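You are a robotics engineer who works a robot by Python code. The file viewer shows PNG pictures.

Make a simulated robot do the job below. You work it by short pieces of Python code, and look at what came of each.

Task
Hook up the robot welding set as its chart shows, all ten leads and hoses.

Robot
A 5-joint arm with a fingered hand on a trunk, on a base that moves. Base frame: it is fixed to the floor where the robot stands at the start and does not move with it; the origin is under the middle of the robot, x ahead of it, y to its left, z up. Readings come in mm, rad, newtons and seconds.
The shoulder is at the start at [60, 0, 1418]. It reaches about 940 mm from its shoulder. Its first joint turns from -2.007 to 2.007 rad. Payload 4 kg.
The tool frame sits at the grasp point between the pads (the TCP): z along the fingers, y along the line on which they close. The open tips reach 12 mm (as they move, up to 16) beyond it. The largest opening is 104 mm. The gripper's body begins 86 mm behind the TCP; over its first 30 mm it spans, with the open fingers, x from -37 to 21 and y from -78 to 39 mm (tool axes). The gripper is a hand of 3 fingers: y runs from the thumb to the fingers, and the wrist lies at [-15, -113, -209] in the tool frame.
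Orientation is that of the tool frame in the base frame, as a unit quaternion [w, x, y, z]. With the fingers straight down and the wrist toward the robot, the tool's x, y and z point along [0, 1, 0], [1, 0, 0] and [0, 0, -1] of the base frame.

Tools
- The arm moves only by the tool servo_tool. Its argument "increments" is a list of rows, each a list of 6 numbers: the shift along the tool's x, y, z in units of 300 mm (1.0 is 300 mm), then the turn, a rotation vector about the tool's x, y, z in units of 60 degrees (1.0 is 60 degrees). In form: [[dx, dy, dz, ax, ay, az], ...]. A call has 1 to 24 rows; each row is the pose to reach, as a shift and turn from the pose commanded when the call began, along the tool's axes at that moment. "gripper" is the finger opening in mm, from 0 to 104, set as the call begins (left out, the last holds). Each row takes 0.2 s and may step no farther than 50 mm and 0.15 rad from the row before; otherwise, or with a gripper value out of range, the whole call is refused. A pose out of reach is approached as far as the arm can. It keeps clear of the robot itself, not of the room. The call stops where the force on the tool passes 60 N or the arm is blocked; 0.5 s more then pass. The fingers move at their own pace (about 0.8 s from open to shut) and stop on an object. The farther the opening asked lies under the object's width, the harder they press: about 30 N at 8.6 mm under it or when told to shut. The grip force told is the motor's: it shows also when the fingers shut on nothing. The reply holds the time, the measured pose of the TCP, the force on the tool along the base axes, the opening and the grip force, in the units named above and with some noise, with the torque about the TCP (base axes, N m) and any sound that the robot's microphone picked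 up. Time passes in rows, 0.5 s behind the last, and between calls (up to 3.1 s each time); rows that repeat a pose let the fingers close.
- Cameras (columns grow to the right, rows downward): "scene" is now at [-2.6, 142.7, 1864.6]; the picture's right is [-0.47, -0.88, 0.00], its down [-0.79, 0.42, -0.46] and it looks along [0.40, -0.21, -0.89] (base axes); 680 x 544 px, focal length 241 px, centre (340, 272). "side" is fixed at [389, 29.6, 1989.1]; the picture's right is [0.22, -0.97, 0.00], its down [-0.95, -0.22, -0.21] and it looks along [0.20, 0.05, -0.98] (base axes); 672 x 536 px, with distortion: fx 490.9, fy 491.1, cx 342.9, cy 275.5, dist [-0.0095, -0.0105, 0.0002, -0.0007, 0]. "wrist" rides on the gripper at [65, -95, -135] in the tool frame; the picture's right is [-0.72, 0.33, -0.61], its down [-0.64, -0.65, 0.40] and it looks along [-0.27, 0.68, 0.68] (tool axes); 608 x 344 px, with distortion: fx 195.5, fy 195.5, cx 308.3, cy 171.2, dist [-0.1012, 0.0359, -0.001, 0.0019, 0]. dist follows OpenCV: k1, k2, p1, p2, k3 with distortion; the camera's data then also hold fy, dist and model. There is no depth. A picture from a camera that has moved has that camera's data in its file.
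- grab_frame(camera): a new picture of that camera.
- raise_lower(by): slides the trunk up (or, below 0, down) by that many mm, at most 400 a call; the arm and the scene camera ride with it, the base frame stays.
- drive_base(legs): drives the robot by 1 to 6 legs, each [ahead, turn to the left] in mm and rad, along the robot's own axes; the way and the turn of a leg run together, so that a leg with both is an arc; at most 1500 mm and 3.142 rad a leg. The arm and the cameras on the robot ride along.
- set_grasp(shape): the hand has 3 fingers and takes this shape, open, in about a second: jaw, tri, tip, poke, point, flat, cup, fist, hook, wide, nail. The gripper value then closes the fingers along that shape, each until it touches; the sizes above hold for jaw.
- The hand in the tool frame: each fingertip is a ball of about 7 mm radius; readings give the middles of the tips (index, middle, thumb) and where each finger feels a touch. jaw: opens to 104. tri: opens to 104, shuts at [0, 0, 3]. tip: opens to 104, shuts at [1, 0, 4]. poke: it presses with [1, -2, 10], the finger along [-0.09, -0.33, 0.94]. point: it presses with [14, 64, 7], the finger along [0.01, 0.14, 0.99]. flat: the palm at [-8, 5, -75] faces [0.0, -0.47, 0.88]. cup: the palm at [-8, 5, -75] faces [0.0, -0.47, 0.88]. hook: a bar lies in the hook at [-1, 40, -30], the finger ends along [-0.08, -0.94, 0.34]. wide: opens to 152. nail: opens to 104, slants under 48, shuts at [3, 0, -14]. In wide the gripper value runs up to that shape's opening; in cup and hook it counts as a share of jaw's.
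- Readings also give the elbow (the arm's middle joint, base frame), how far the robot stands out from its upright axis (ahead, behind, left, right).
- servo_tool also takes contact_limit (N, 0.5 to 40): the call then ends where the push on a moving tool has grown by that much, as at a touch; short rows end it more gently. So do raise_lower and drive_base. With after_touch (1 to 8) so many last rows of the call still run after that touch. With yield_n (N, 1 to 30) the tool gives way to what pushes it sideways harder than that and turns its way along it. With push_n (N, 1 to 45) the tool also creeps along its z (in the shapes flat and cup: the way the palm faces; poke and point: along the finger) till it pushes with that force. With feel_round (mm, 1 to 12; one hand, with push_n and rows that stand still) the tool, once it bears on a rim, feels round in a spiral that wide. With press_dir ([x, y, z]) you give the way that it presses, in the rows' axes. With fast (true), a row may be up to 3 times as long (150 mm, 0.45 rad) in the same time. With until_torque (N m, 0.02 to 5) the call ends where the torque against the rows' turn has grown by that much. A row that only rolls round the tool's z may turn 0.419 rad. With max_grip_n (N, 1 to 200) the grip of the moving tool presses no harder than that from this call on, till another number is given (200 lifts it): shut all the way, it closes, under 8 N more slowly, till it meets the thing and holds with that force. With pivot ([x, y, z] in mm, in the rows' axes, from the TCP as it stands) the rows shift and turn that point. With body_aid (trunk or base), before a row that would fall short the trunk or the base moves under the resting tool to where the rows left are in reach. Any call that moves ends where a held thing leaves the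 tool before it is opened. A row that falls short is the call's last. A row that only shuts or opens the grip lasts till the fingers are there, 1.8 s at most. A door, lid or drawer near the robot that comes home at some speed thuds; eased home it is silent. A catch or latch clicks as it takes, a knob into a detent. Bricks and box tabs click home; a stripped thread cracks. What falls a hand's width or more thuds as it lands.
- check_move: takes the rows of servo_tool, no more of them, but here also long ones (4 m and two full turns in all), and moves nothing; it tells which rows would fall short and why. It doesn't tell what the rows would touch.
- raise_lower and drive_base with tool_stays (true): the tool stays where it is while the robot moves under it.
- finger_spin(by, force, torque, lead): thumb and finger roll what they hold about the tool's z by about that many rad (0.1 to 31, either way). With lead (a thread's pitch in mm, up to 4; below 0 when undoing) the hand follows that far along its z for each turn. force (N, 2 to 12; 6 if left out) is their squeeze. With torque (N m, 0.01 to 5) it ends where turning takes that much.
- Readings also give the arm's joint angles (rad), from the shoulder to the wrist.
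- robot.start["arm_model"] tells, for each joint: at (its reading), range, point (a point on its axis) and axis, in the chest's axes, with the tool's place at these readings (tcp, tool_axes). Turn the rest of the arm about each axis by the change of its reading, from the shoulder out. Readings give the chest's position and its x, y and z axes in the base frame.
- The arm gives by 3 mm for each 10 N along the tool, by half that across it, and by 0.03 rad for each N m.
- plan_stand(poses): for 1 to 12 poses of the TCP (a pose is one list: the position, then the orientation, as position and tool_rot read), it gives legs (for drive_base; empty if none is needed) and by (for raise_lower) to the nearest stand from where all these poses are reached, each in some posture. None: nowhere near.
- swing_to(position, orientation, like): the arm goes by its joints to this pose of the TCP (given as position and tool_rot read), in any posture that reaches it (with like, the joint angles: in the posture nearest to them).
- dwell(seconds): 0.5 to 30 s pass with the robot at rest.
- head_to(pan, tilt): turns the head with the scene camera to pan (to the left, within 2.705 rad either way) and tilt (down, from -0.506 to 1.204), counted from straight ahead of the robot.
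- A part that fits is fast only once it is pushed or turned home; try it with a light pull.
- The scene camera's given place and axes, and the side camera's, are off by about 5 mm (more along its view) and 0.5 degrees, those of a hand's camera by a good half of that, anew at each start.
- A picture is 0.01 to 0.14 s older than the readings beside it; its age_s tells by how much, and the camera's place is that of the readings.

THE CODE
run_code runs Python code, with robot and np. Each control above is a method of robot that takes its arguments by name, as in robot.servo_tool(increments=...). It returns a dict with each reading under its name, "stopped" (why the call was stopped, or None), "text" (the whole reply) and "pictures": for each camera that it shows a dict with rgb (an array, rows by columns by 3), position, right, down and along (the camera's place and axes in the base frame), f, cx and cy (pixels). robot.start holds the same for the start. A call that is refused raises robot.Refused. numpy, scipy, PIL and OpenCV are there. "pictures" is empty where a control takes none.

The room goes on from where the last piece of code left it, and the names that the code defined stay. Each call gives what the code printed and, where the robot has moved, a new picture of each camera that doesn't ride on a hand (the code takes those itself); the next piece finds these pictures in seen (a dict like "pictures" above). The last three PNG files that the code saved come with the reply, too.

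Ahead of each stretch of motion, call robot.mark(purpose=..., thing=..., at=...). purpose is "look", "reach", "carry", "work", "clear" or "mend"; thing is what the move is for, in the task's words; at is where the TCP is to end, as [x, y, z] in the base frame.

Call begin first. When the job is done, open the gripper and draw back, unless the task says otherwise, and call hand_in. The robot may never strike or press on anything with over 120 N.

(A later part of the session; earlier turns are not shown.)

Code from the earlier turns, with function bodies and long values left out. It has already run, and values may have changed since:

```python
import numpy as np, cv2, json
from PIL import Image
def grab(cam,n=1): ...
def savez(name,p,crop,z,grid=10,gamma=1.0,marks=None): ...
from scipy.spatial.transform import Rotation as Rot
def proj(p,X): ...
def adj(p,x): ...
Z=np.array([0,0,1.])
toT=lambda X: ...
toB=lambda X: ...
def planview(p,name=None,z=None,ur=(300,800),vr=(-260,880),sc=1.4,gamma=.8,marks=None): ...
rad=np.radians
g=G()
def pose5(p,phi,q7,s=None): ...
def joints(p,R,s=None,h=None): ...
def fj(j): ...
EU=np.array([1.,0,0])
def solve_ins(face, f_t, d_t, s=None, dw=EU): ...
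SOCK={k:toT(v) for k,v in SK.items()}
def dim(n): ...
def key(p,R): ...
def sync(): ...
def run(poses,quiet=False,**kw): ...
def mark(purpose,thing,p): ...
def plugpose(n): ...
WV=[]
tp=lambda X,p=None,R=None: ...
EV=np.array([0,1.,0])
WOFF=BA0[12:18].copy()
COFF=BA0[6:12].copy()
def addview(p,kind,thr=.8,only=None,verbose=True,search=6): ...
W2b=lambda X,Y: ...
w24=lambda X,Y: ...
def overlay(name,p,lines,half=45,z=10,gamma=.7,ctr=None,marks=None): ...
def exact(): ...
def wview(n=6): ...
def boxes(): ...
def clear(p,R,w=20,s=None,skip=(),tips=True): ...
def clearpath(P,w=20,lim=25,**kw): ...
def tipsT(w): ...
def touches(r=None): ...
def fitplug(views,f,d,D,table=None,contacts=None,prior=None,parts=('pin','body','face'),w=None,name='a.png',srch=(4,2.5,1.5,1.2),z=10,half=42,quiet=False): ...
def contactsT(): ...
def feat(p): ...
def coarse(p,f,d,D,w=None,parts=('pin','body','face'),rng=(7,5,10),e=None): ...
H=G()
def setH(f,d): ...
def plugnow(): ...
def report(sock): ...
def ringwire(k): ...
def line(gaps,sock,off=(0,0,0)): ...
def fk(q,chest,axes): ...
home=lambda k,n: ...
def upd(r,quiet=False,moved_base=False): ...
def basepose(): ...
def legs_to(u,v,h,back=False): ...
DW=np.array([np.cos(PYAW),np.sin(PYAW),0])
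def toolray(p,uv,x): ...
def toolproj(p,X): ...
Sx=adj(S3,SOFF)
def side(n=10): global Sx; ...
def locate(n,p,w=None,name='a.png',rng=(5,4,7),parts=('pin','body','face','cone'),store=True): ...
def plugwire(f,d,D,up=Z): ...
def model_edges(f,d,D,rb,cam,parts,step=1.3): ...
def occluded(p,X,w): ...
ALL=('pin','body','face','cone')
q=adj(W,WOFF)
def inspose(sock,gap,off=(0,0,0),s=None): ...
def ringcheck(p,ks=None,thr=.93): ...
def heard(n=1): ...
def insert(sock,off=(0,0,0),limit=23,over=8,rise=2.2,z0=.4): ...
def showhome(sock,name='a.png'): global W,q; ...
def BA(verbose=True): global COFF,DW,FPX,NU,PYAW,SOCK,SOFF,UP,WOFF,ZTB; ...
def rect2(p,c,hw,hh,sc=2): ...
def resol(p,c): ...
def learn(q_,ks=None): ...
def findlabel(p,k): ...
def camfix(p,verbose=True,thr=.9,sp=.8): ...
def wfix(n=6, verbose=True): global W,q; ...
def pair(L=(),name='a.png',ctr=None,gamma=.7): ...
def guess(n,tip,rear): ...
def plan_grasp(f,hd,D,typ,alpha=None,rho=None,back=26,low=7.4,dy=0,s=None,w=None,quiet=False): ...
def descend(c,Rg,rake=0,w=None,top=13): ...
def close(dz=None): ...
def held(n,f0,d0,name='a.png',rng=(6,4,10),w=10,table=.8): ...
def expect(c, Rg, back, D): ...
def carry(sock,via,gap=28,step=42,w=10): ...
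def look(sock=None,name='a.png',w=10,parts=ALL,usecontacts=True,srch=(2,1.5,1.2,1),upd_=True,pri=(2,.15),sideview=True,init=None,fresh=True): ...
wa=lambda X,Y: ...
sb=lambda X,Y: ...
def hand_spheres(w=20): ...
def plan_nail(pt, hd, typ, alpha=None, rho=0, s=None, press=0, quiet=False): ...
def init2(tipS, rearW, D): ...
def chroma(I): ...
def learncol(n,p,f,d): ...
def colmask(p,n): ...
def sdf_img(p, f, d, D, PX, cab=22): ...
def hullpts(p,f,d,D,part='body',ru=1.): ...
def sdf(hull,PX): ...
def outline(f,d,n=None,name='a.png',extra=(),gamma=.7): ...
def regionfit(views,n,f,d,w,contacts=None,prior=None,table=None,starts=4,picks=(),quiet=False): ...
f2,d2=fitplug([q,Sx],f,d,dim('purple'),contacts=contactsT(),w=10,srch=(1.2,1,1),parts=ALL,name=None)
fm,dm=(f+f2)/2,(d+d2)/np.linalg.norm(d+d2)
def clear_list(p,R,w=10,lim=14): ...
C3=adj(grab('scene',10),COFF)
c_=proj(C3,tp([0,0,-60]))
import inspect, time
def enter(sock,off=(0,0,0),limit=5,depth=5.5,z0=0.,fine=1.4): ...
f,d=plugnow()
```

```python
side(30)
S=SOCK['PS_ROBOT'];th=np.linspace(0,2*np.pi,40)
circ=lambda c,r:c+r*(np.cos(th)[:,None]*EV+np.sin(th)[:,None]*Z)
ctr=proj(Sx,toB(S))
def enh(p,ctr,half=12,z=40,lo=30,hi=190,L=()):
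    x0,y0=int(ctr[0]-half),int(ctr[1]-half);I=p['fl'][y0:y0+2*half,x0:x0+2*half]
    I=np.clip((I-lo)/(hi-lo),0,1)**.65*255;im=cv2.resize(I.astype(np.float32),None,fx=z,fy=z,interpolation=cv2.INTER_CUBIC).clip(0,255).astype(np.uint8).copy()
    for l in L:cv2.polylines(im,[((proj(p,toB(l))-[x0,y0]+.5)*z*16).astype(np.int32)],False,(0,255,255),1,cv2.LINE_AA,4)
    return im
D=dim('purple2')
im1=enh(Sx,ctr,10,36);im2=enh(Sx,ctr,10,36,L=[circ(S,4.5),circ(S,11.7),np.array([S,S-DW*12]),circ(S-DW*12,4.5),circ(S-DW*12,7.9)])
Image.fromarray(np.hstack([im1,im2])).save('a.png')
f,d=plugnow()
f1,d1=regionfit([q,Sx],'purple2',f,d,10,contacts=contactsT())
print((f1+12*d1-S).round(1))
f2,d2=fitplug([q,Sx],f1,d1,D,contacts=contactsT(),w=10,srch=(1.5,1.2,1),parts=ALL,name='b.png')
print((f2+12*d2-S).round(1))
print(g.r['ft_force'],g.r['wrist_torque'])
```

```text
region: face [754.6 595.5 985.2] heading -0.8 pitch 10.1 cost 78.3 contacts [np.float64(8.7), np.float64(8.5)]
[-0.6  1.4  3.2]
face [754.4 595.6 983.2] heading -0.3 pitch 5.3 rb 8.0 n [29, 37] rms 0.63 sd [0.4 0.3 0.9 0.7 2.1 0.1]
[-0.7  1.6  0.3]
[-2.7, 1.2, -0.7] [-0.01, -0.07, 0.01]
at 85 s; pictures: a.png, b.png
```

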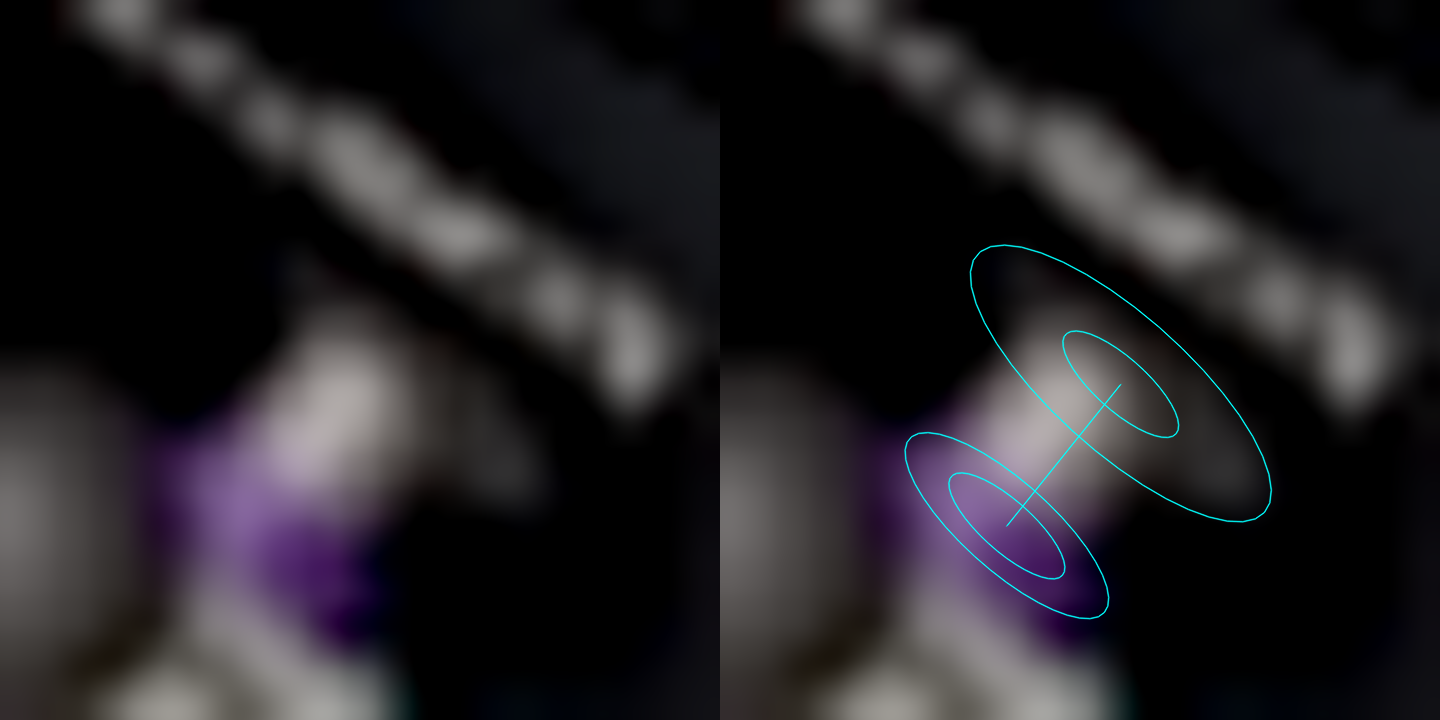

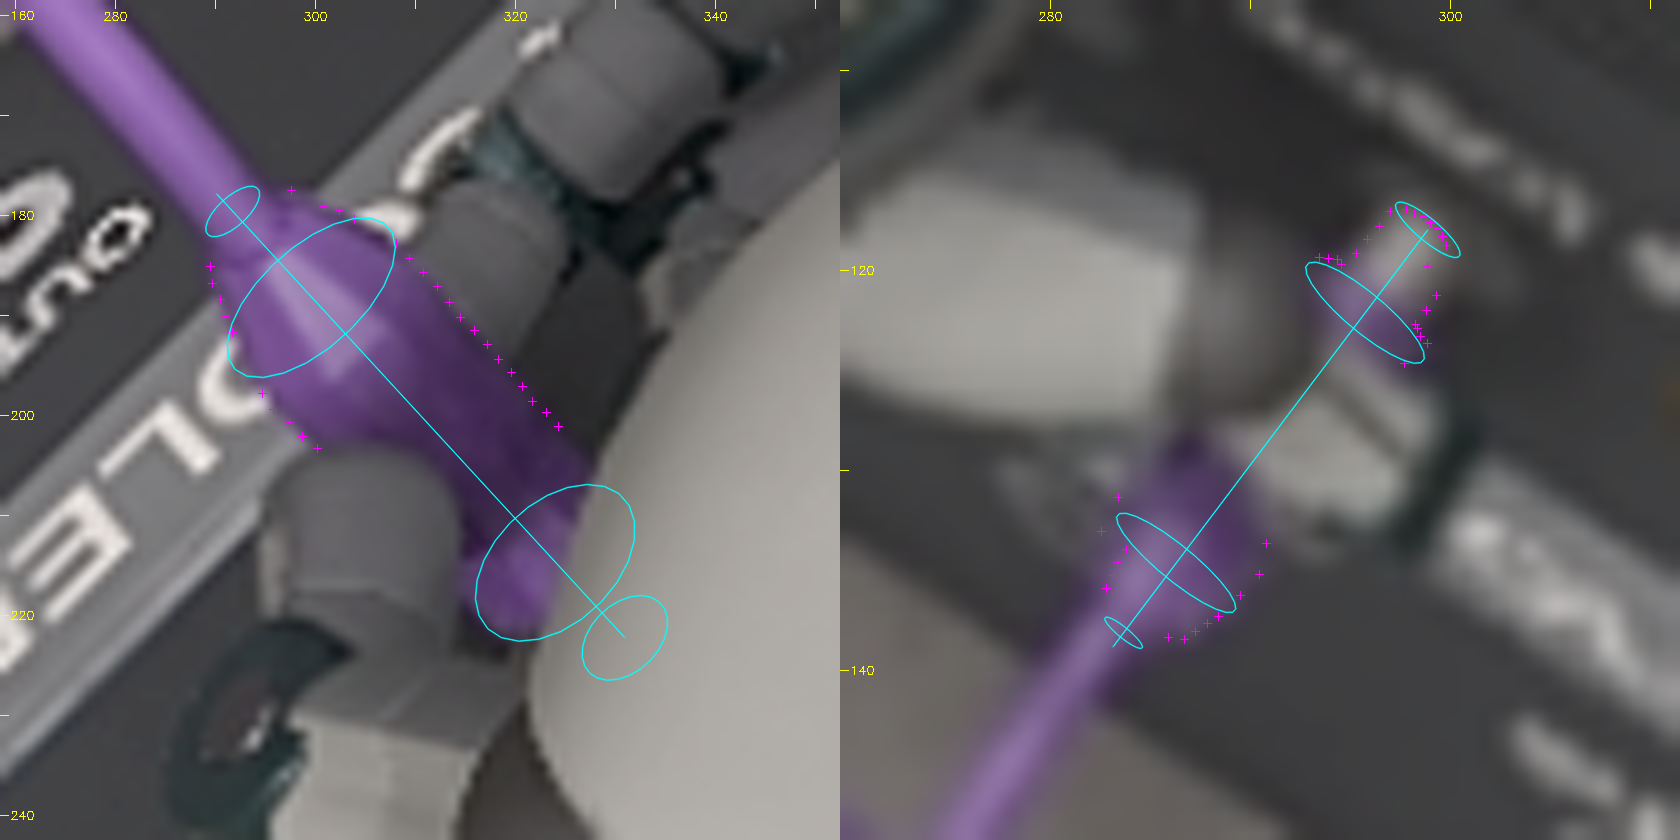

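```python
fm,dm=(f1+f2)/2,(d1+d2)/2;dm/=np.linalg.norm(dm);setH(fm,dm);report('PS_ROBOT')
sync();H.tilt=7
P=[inspose('PS_ROBOT',x,np.array(o)) for x,o in((12.6,(0,.7,.3)),(12.2,(0,0,-.4)),(11.4,(0,-.2,-.6)),(10.2,(0,-.2,-.6)),(9,(0,-.2,-.6)),(7.8,(0,-.2,-.5)),(6.6,(0,-.2,-.4)),(5.4,(0,-.2,-.3)))]
print([(p_-g.p).round(1) for p_,_ in P])
mark('work','purple lead',inspose('PS_ROBOT',0)[0])
r=run(P,contact_limit=5);report('PS_ROBOT');print(heard(),r['fingertips'])
wfix();side(20);f,d=plugnow();report('PS_ROBOT');outline(f,d,name='a.png')
im1=enh(Sx,ctr,10,36);im2=enh(Sx,ctr,10,36,L=[circ(S,4.5),circ(S,11.7),np.array([S,S-DW*12]),circ(S-DW*12,4.5),circ(S-DW*12,7.9)])
Image.fromarray(np.hstack([im1,im2])).save('b.png')
```

```text
tip-socket [-0.6  1.5  1.7] face gap 12.5 yaw -0.6 pitch 7.7
[array([-0.2, -1.1, -0.5]), array([ 0.2, -1.8, -1.2]), array([ 1. , -2. , -1.4]), array([ 2.2, -2. , -1.4]), array([ 3.4, -2. , -1.4]), array([ 4.6, -2. , -1.3]), array([ 5.8, -2. , -1.2]), array([ 7. , -2. , -1.1])]
t 86.7 p [742.4 584.5 967.8] F [-2.6  0.9  0.7] open 10.3 grip 30.1 stop stopped in row 6: the force on the tool changed by as much as was asked; the commanded pose now lies on the row's line, as far along as the tool got [] touch [[2.3, 7.2, -14.5], None, [4.3, -8.6, -16.0]]
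tip-socket [-0.8 -0.6 -1. ] face gap 12.8 yaw -0.0 pitch 7.0
[] [[3.7, 10.4, -15.0], [-8.8, -1.9, -59.1], [4.8, -12.6, -16.3]]
camfix rings 6 labels 6 [ 1.45 -0.66  0.16] sd [0.15 0.2  0.15] max res 0.8
tip-socket [-0.4  0.9 -0.7] face gap 12.3 yaw -0.0 pitch 7.0
at 87 s; pictures: scene, side, a.png, b.png
```

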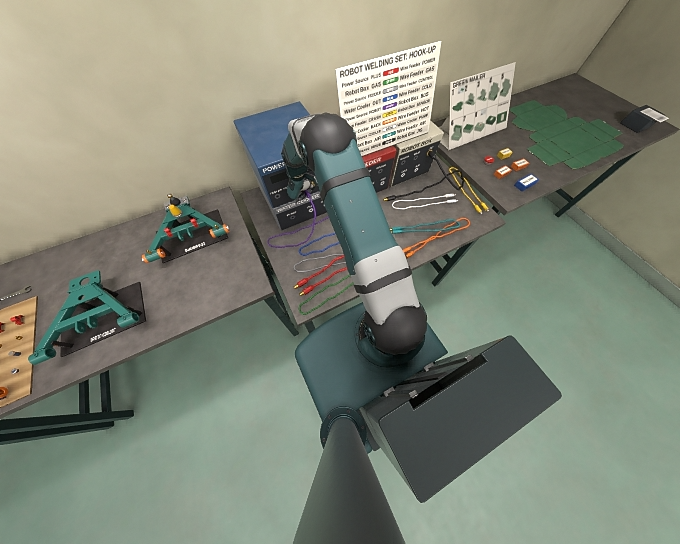

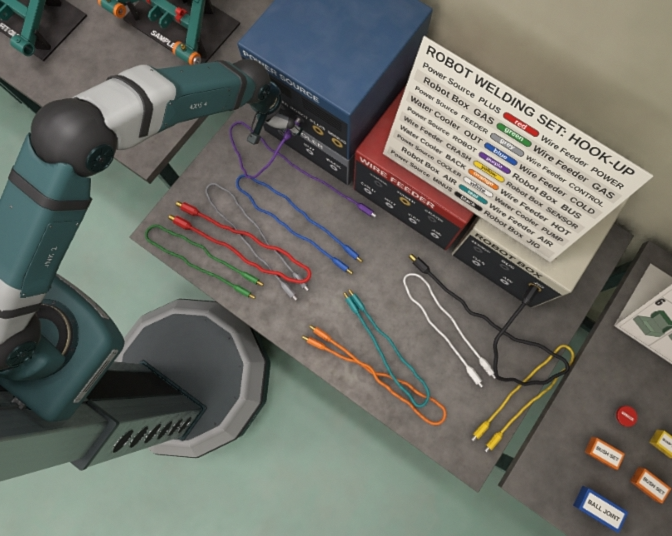

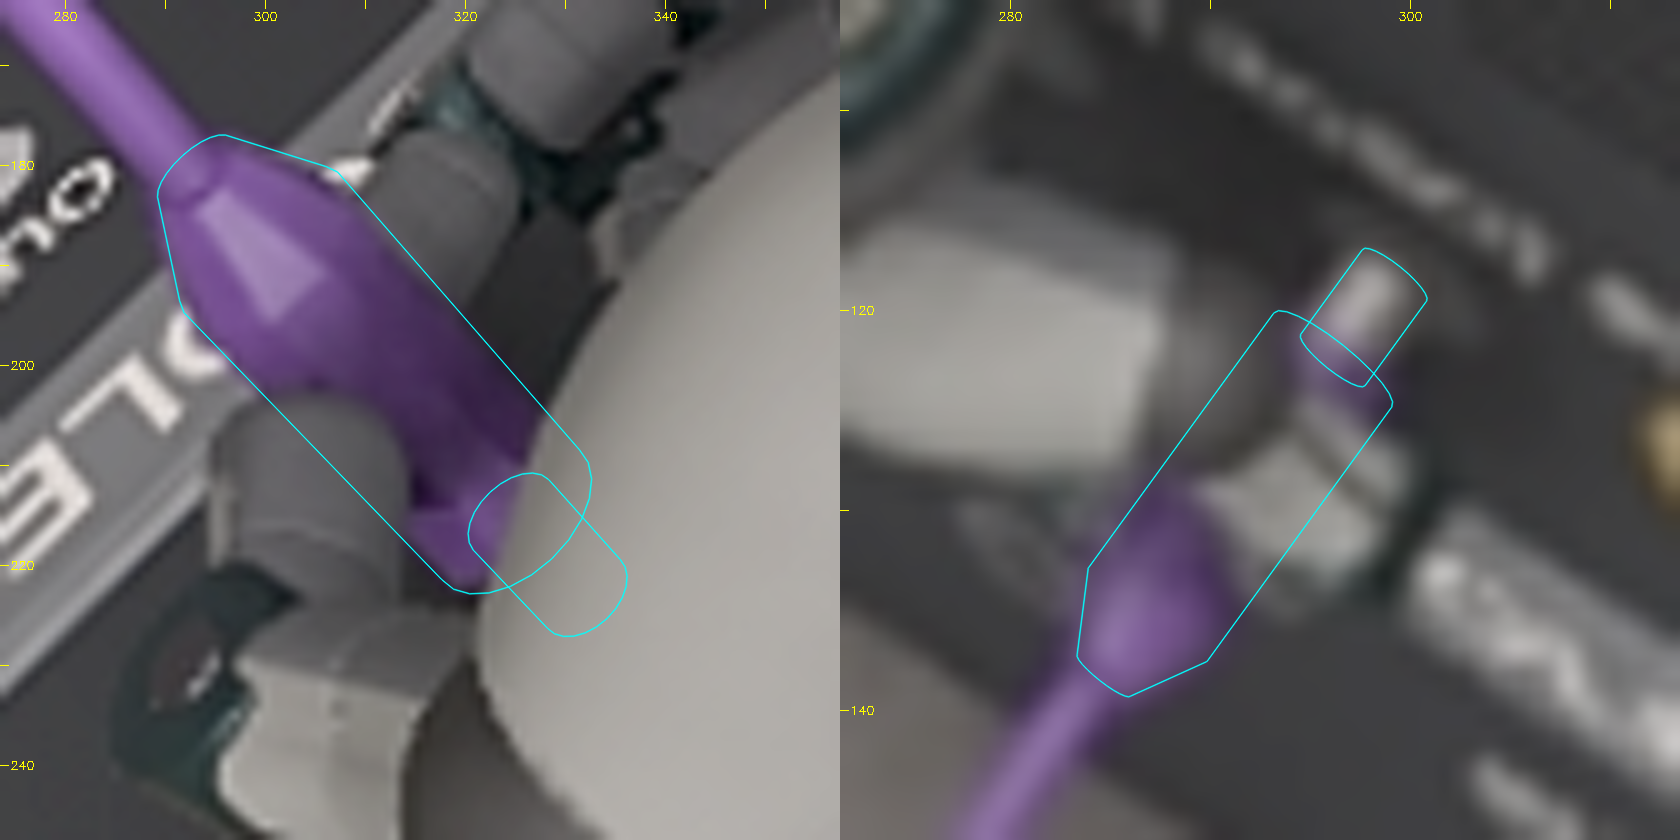

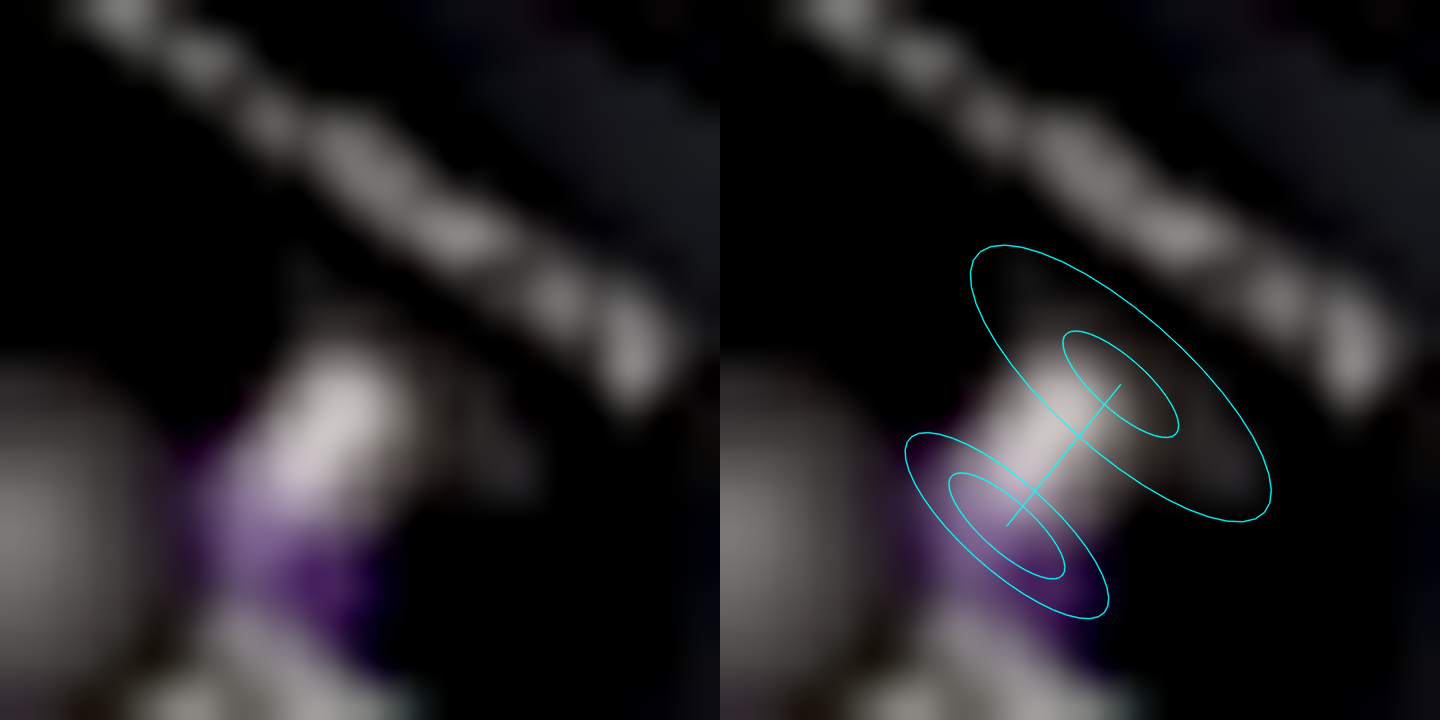

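```python
sync();p0=g.p.copy()
r=run([(g.p,g.R)]*3,push_n=9,feel_round=3.5,press_dir=[float(x) for x in g.R.T@DW])
print(r['text']);report('PS_ROBOT')
wfix();print('moved',(g.p-p0).round(1));side(20);f,d=plugnow();report('PS_ROBOT');outline(f,d,name='a.png')
im1=enh(Sx,ctr,10,36);im2=enh(Sx,ctr,10,36,L=[circ(S,4.5),circ(S,11.7),np.array([S,S-DW*12]),circ(S-DW*12,4.5),circ(S-DW*12,7.9)])
Image.fromarray(np.hstack([im1,im2])).save('b.png')
```

```text
t 103.5 p [743.5 588.7 967.5] F [-5.7  0.  -2.2] open 6.6 grip 29.7 stop None ['mean force: [-5.15, 2.28, -0.85]', "out of reach, approached as far as the arm can: row 3 (row 3: the arm can't take that pose from this posture; short by 0.0 mm and 0.0 rad)", 'the tool went since the first touch: [3.5, 3.2, -1.2]'] touch [[3.9, 5.2, -14.5], None, [3.8, -10.4, -16.4]]
t: 103.5
position: [909.8, 263.2, 966.6]
tool_rot: [0.099, 0.159, 0.916, -0.355]
ft_force: [-5.3, 2.2, -2.2]
mean force: [-5.15, 2.28, -0.85]
wrist_torque: [-0.03, -0.07, 0.05]
gripper_width: 6.6
finger_force: 29.7
shape: nail
fingertips: [[3.6, 9.1, -15.0], [-8.8, -1.9, -59.1], [3.5, -12.1, -16.3]]
touch: [[3.9, 5.2, -14.5], -, [3.8, -10.4, -16.4]]
joint angles: [0.054, 0.941, 0.0, 1.384, 0.0, 0.513, -1.758]
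elbow: [611.3, 441.5, 1410.8]
out of reach, approached as far as the arm can: row 3 (row 3: the arm can't take that pose from this posture; short by 0.0 mm and 0.0 rad)
joints allow a turn about the tool's z of: [0.0, 0.0]
the tool went since the first touch: [3.5, 3.2, -1.2]
trunk travel left (down, up): [-753.0, 237.0]
robot x, y, heading: [288.4, 588.9, -0.373]
stands out: [715.0, 286.0, 326.0, 326.0]
chest position: [287.3, 587.0, 1239.9]
chest axes: [[0.9311, -0.3649, 0.0004], [0.3649, 0.9311, -0.0001], [-0.0003, 0.0002, 1.0]]
head pan, tilt: [-0.489, 1.098]
tip-socket [-0.3  4.6 -1.1] face gap 12.2 yaw 2.1 pitch 7.8
camfix rings 6 labels 4 [ 1.46 -0.46  1.63] sd [0.14 0.19 0.18] max res 0.7
moved [ 1.9  4.3 -1.5]
tip-socket [ 1.   6.3 -2. ] face gap 10.9 yaw 2.1 pitch 7.8
at 103 s; pictures: scene, side, a.png, b.png
```

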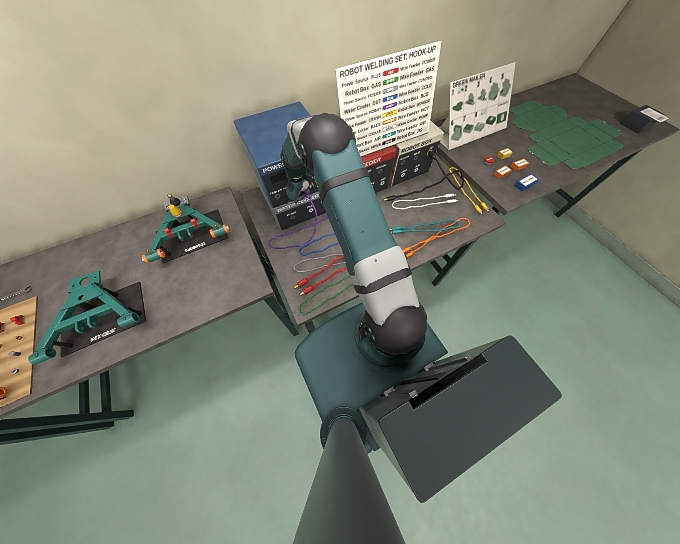

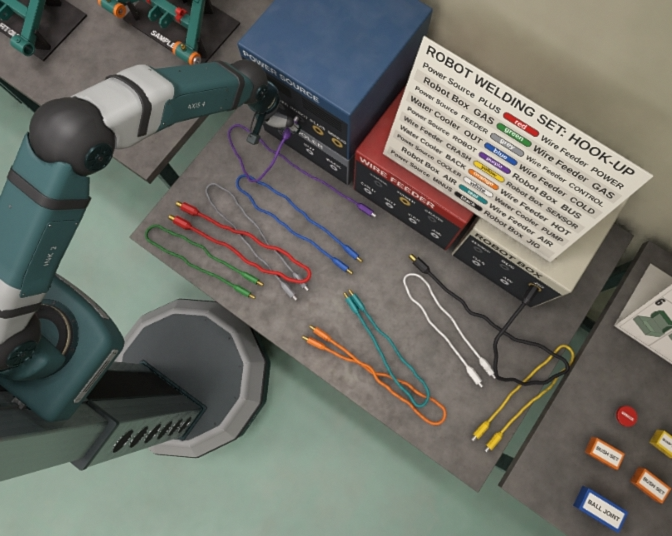

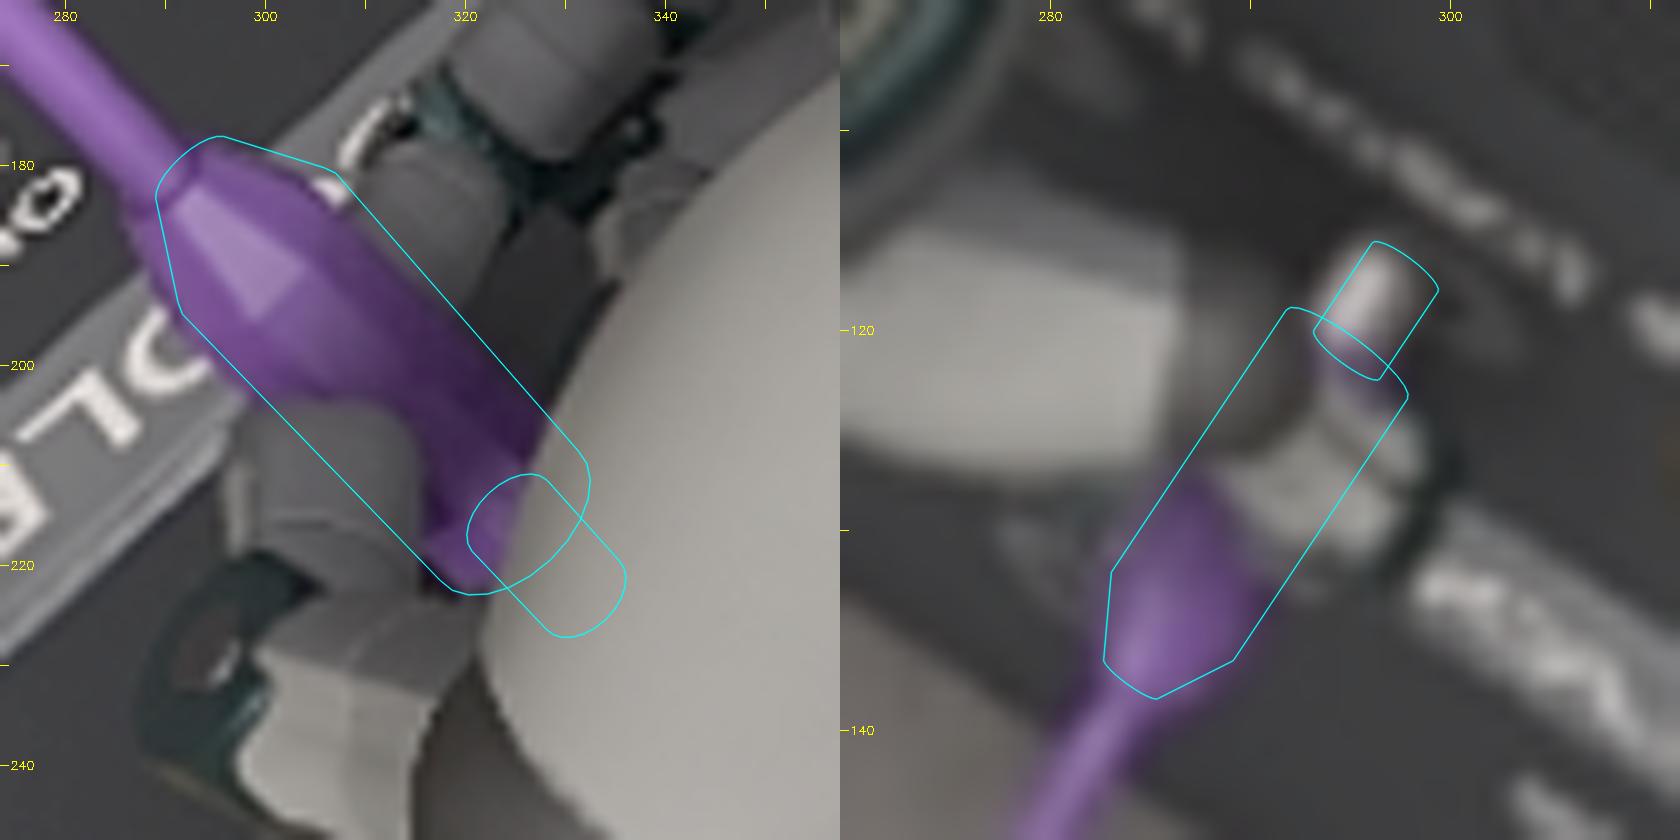

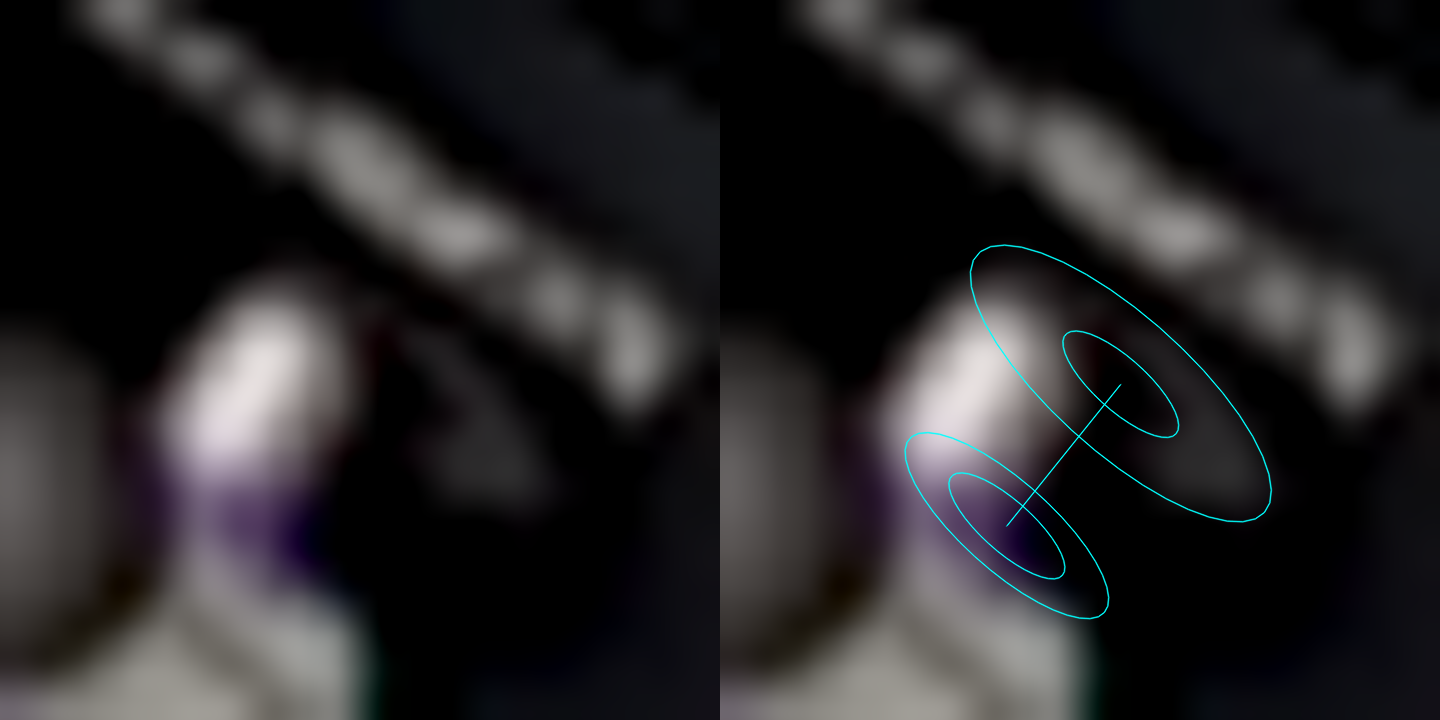

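```python
f,d=plugnow()
f1,d1=regionfit([q,Sx],'purple2',f,d,7,contacts=contactsT())
print((f1+12*d1-S).round(1))
f2,d2=fitplug([q,Sx],f1,d1,D,contacts=contactsT(),w=7,srch=(1.5,1.2,1),parts=ALL,name='b.png')
print((f2+12*d2-S).round(1))
print(len(WV))
best={}
for k in SOCK:
    for i,p in enumerate(WV):
        q_=adj(p,WOFF);uv=proj(q_,toB(SOCK[k]))
        if not(10<uv[0]<598 and 10<uv[1]<334) or (toB(SOCK[k])-q_['position'])@q_['along']<20:continue
        if occluded(q_,SOCK[k][None]-EU,30)[0]:continue
        rs_=resol(q_,SOCK[k])
        if rs_>best.get(k,(0,))[0]:best[k]=(rs_,i)
print({k:(round(v[0],2),v[1]) for k,v in best.items()})
tiles=[]
for k in ['PS_COOLER','PS_FEEDER','PS_ROBOT','PS_PLUS','PS_MINUS','WC_PUMP','WC_OUT','WF_CONTROL','RB_SENSOR','RB_BUS','RB_JIG','RB_AIR']:
    if k not in best:continue
    q_=adj(WV[best[k][1]],WOFF);vv,zz=np.meshgrid(np.arange(20,-20,-.125),np.arange(20,-20,-.125))
    X=SOCK[k]+vv.reshape(-1,1)*EV+zz.reshape(-1,1)*Z;uv=proj(q_,toB(X)).astype(np.float32).reshape(320,320,2)
    im=cv2.remap(q_['fl'].astype(np.float32),uv[...,0],uv[...,1],cv2.INTER_CUBIC).clip(0,255);im=(255*(im/255)**.6).astype(np.uint8).copy()
    cv2.putText(im,k+' %s'%(toT(q_['position'])-SOCK[k]).round(),(2,14),0,.45,(0,255,255),1);tiles.append(im)
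while len(tiles)%4:tiles.append(tiles[0]*0)
Image.fromarray(np.vstack([np.hstack(tiles[i:i+4]) for i in range(0,len(tiles),4)])).save('a.png')
```

```text
region: face [752.1 600.2 985.3] heading 5.9 pitch 16.7 cost 123.6 contacts [np.float64(8.6), np.float64(7.9)]
[-3.5  7.5  4.6]
face [753.  599.9 982.5] heading 5.3 pitch 9.5 rb 7.9 n [31, 30] rms 0.52 sd [0.3 0.3 0.9 0.5 2.1 0.1]
[-2.2  7.   0.4]
39
{'PS_COOLER': (np.float64(0.7), 29), 'PS_FEEDER': (np.float64(0.35), 0), 'PS_ROBOT': (np.float64(0.61), 17), 'PS_PLUS': (np.float64(0.85), 38), 'PS_MINUS': (np.float64(1.3), 33), 'WC_PUMP': (np.float64(0.43), 17), 'WC_OUT': (np.float64(1.19), 31), 'WC_BACK': (np.float64(1.27), 21), 'WF_CONTROL': (np.float64(0.91), 21), 'WF_POWER': (np.float64(1.08), 2), 'WF_CRASH': (np.float64(1.01), 2), 'WF_COLD': (np.float64(0.72), 18), 'WF_HOT': (np.float64(0.77), 4), 'WF_GAS': (np.float64(0.79), 3), 'WF_AIR': (np.float64(0.29), 33), 'RB_SENSOR': (np.float64(0.11), 16), 'RB_BUS': (np.float64(0.38), 5), 'RB_JIG': (np.float64(0.43), 5), 'RB_GAS': (np.float64(0.22), 32), 'RB_AIR': (np.float64(0.19), 5)}
at 103 s; pictures: b.png, a.png
```

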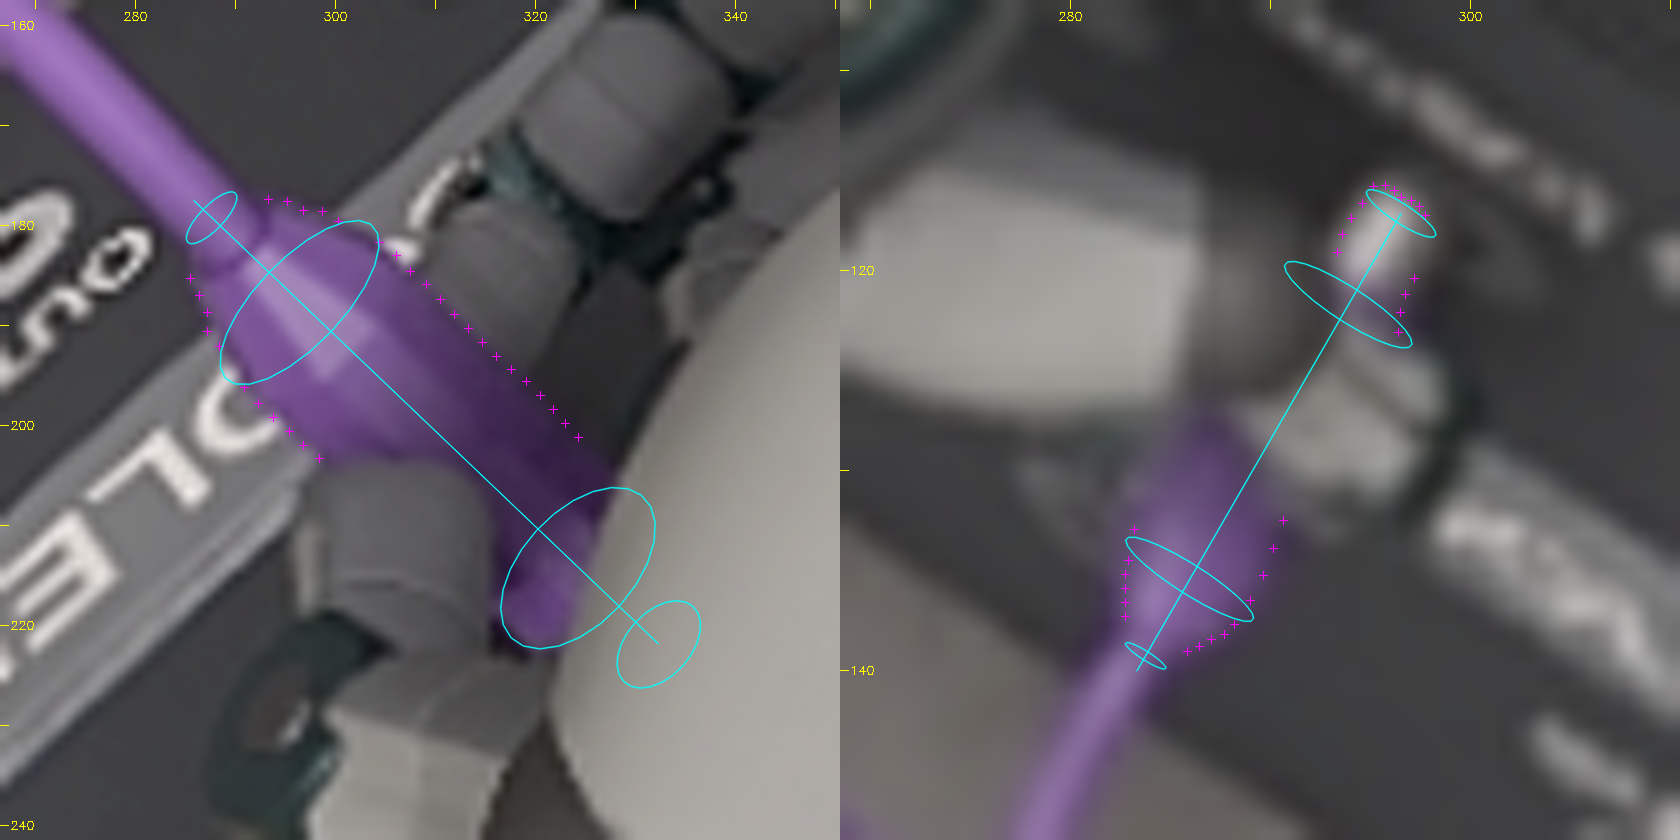

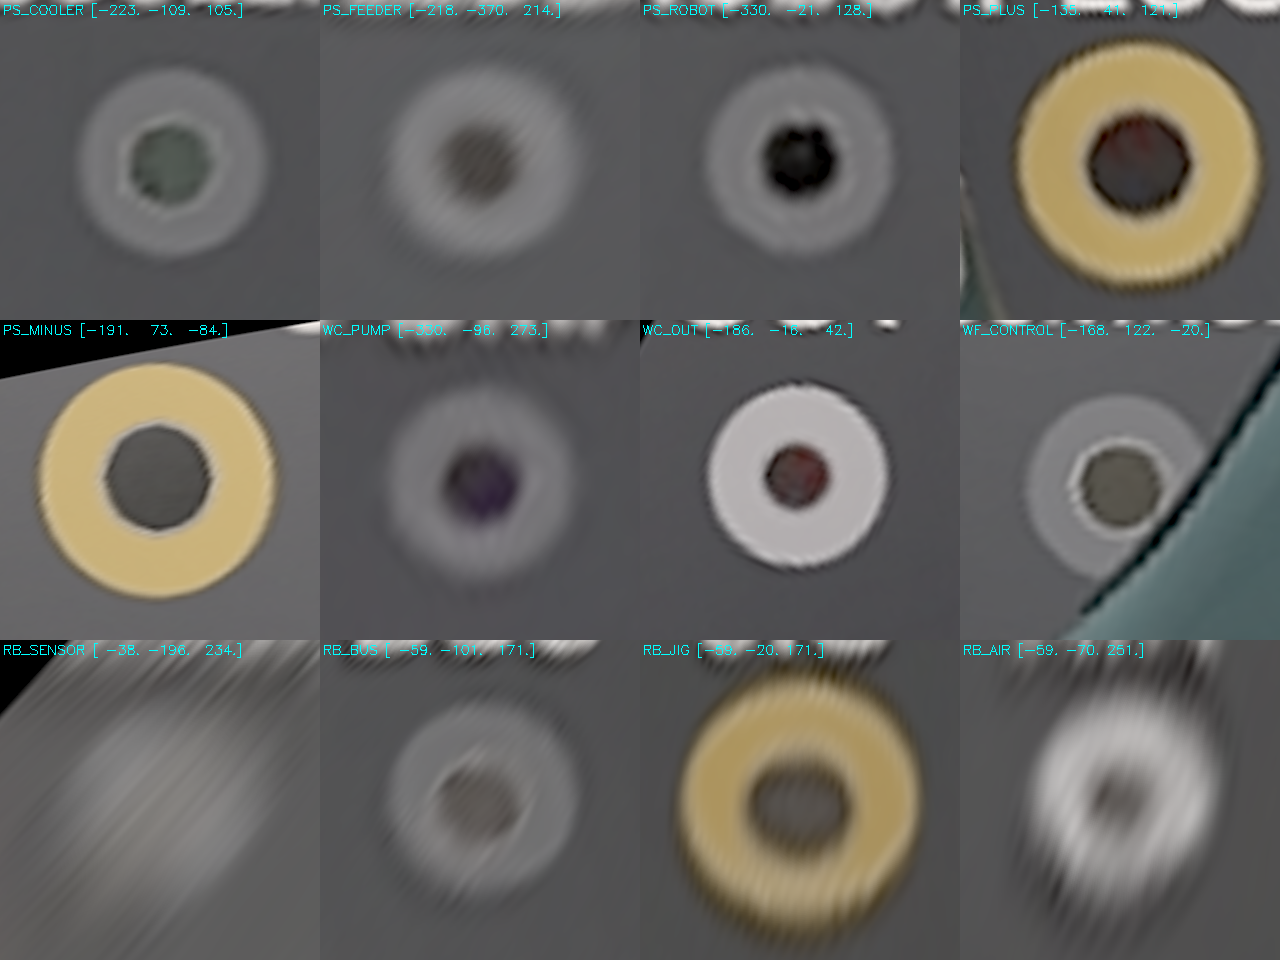

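```python
setH(f2,d2);print(H.f.round(1),H.d.round(3),'pinch',np.mean(contactsT(),0).round(1),'off axis',(lambda c:(c-f2-((c-f2)@d2)*d2).round(1))(np.mean(contactsT(),0)),((np.mean(contactsT(),0)-f2)@d2).round(1))
print([(j['range'],) for j in robot.start['arm_model']['joints']] if 'joints' in robot.start['arm_model'] else robot.start['arm_model'])
for t in (0,2,4,6):
    H.tilt=t
    for gp in (15,8,0):
        p_,R_=inspose('PS_ROBOT',gp);print(t,gp,fj(joints(p_,R_)),[(a,c) for a,b,c in clear_list(p_,R_,7,4)])
H.tilt=4;sync()
k0=key(g.p,g.R);k1=key(*inspose('PS_ROBOT',17.5))
print(k0.round(3),k1.round(3))
```

```text
[-13.9  -1.8 -14.6] [-0.989  0.037  0.141] pinch [736.  597.1 978.4] off axis [ 0.3 -1.2 -1.2] -17.7
{'at': [-0.63844, 1.68494, 0.0, 2.32809, 0.0, -2.0101, 0.05533], 'range': [[-1.95477, 1.95477], [-0.31416, 2.70526], [0.0, 0.0], [0.03491, 2.56563], [0.0, 0.0], [-2.00713, 2.00713], [-3.00197, 3.00197]], 'point': [[60.0, -0.2, -99.9], [60.0, -0.2, 0.1], [141.2, 60.1, -11.5], [327.3, 198.2, -75.7], [276.9, 160.8, -177.4], [128.7, 50.8, -332.6], [179.7, 88.7, -361.9]], 'axis': [[0.0, 0.0002, -1.0], [-0.596, 0.803, 0.0001], [0.0, 0.0, 0.0], [-0.596, 0.803, 0.0001], [0.0, 0.0, 0.0], [-0.596, 0.803, 0.0001], [0.7291, 0.5413, -0.4188]], 'slides': [False, False, False, False, False, False, False], 'tcp': [278.6, 183.3, -462.4], 'tool_axes': [[-0.5765, 0.8155, 0.0503], [0.7333, 0.4893, 0.4721], [0.3604, 0.309, -0.8801]]}
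0 15 D620 r619 radial-3 j1 -3 j2 1.03 j4 1.17 j6 0.80 roll-96 pitch82 [(28, np.float64(-3.9)), (29, np.float64(-2.3)), (30, np.float64(2.4))]
0 8 D627 r626 radial-3 j1 -3 j2 1.05 j4 1.13 j6 0.83 roll-96 pitch82 [(11, np.float64(3.5)), (13, np.float64(3.8)), (14, np.float64(3.3)), (24, np.float64(2.8)), (25, np.float64(2.8)), (26, np.float64(2.7)), (27, np.float64(2.7)), (28, np.float64(-10.9)), (29, np.float64(-9.3)), (30, np.float64(-4.0))]
0 0 D635 r634 radial-3 j1 -3 j2 1.08 j4 1.08 j6 0.85 roll-96 pitch82 [(8, np.float64(2.7)), (9, np.float64(-0.4)), (10, np.float64(-1.7)), (11, np.float64(-4.5)), (12, np.float64(-3.7)), (13, np.float64(-4.2)), (14, np.float64(-4.7)), (24, np.float64(-5.2)), (25, np.float64(-5.2)), (26, np.float64(-5.3)), (27, np.float64(-5.3)), (28, np.float64(-18.9)), (29, np.float64(-17.3)), (30, np.float64(-10.9))]
2 15 D613 r611 radial-3 j1 -3 j2 1.01 j4 1.22 j6 0.74 roll-96 pitch80 [(28, np.float64(-0.2)), (29, np.float64(2.4))]
2 8 D620 r618 radial-3 j1 -3 j2 1.03 j4 1.18 j6 0.76 roll-96 pitch80 [(11, np.float64(3.4)), (28, np.float64(-7.2)), (29, np.float64(-4.6)), (30, np.float64(0.7))]
2 0 D628 r626 radial-3 j1 -3 j2 1.05 j4 1.13 j6 0.79 roll-96 pitch80 [(8, np.float64(3.6)), (9, np.float64(0.1)), (10, np.float64(-1.6)), (11, np.float64(-4.6)), (12, np.float64(-3.5)), (13, np.float64(-3.6)), (14, np.float64(-3.7)), (24, np.float64(-3.5)), (25, np.float64(-3.0)), (26, np.float64(-2.5)), (27, np.float64(-2.0)), (28, np.float64(-15.2)), (29, np.float64(-12.6)), (30, np.float64(-6.6))]
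4 15 D605 r604 radial-3 j1 -3 j2 0.99 j4 1.26 j6 0.68 roll-96 pitch78 [(28, np.float64(3.4))]
4 8 D612 r611 radial-3 j1 -3 j2 1.01 j4 1.22 j6 0.70 roll-96 pitch78 [(11, np.float64(3.3)), (28, np.float64(-3.6)), (29, np.float64(0.1))]
4 0 D620 r619 radial-3 j1 -3 j2 1.03 j4 1.17 j6 0.73 roll-96 pitch78 [(9, np.float64(0.5)), (10, np.float64(-1.4)), (11, np.float64(-4.7)), (12, np.float64(-3.3)), (13, np.float64(-3.0)), (14, np.float64(-2.8)), (24, np.float64(-1.9)), (25, np.float64(-0.8)), (26, np.float64(0.3)), (27, np.float64(1.3)), (28, np.float64(-11.6)), (29, np.float64(-7.9)), (30, np.float64(-2.0))]
6 15 D598 r596 radial-3 j1 -3 j2 0.97 j4 1.30 j6 0.62 roll-96 pitch76 []
6 8 D605 r603 radial-3 j1 -3 j2 0.99 j4 1.27 j6 0.64 roll-96 pitch76 [(11, np.float64(3.1)), (28, np.float64(0.1))]
6 0 D613 r611 radial-3 j1 -3 j2 1.01 j4 1.22 j6 0.67 roll-96 pitch76 [(9, np.float64(0.9)), (10, np.float64(-1.3)), (11, np.float64(-4.9)), (12, np.float64(-3.1)), (13, np.float64(-2.5)), (14, np.float64(-1.8)), (24, np.float64(-0.3)), (25, np.float64(1.3)), (26, np.float64(3.0)), (28, np.float64(-7.9)), (29, np.float64(-3.3)), (30, np.float64(2.8))]
[744.803 590.338 966.657   1.266  -1.756] [738.971 585.622 968.417   1.365  -1.674]
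at 103 s; pictures: none, as the robot has not moved
```

```python
def swivel_poses(dal,pitch1,n=8,shift=(0,0,0)):
    f,d=plugnow();pin=dim(H.n)['pin'];tip=f+pin*d;pc=np.mean([t for t in touches() if t is not None],0);pc=H.f+((pc-H.f)@H.d)*H.d
    hd=np.arctan2(d[1],d[0]);p0=np.arcsin(d[2]);P=[]
    ax=np.cross(H.d,[0,0,1.]);ax/=np.linalg.norm(ax)
    for a in np.linspace(0,1,n+1)[1:]:
        Rr=Rot.from_rotvec(ax*rad(dal)*a).as_matrix();d_t=Rr@H.d;f_t=pc+Rr@(H.f-pc)
        pt=p0+(rad(pitch1)-p0)*min(1,a*1.3);dw=np.array([np.cos(hd)*np.cos(pt),np.sin(hd)*np.cos(pt),np.sin(pt)])
        P.append(solve_ins(tip+np.array(shift)*a-pin*dw,f_t,d_t,None,dw))
    return P,f_t,d_t
P,f_t,d_t=swivel_poses(18,-3,7)
print(f_t.round(1),d_t.round(3));print([key(*x).round(2).tolist() for x in P[::3]],clearpath(P,7,8))
mark('mend','purple lead',P[-1][0])
r=run([(g.p,g.R)]+P,gripper=0,max_grip_n=10,push_n=6,press_dir=[float(x) for x in g.R.T@DW])
wfix();side(20)
f,d=plugnow();Hf0,Hd0=H.f.copy(),H.d.copy()
fa,da=g.p+g.R@f_t,g.R@d_t
outline(fa,da,name='a.png',extra=plugwire(f,d,D)[:0]);print(r['fingertips'])
```

```text
[-12.2  -1.9  -9.3] [-0.897  0.034  0.44 ]
[[744.78, 590.49, 967.85, 1.27, -1.78], [744.97, 590.96, 971.48, 1.29, -1.87], [746.23, 591.52, 973.85, 1.24, -1.97]] {}
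t 104.3 p [744.  588.6 967.9] F [-4.8  0.2 -1.1] open 6.6 grip 11.2 stop None ["out of reach, approached as far as the arm can: row 2 (row 2: the arm can't take that pose from this posture; short by 1.0 mm and 0.035 rad)"] touch [[4.0, 4.9, -14.4], None, [2.9, -11.1, -15.1]]
camfix rings 6 labels 4 [ 1.5  -0.5   1.65] sd [0.14 0.19 0.19] max res 0.6
[[4.6, 9.4, -13.9], [-8.8, -1.9, -59.1], [2.5, -13.4, -15.4]]
at 104 s; pictures: scene, side, a.png
```

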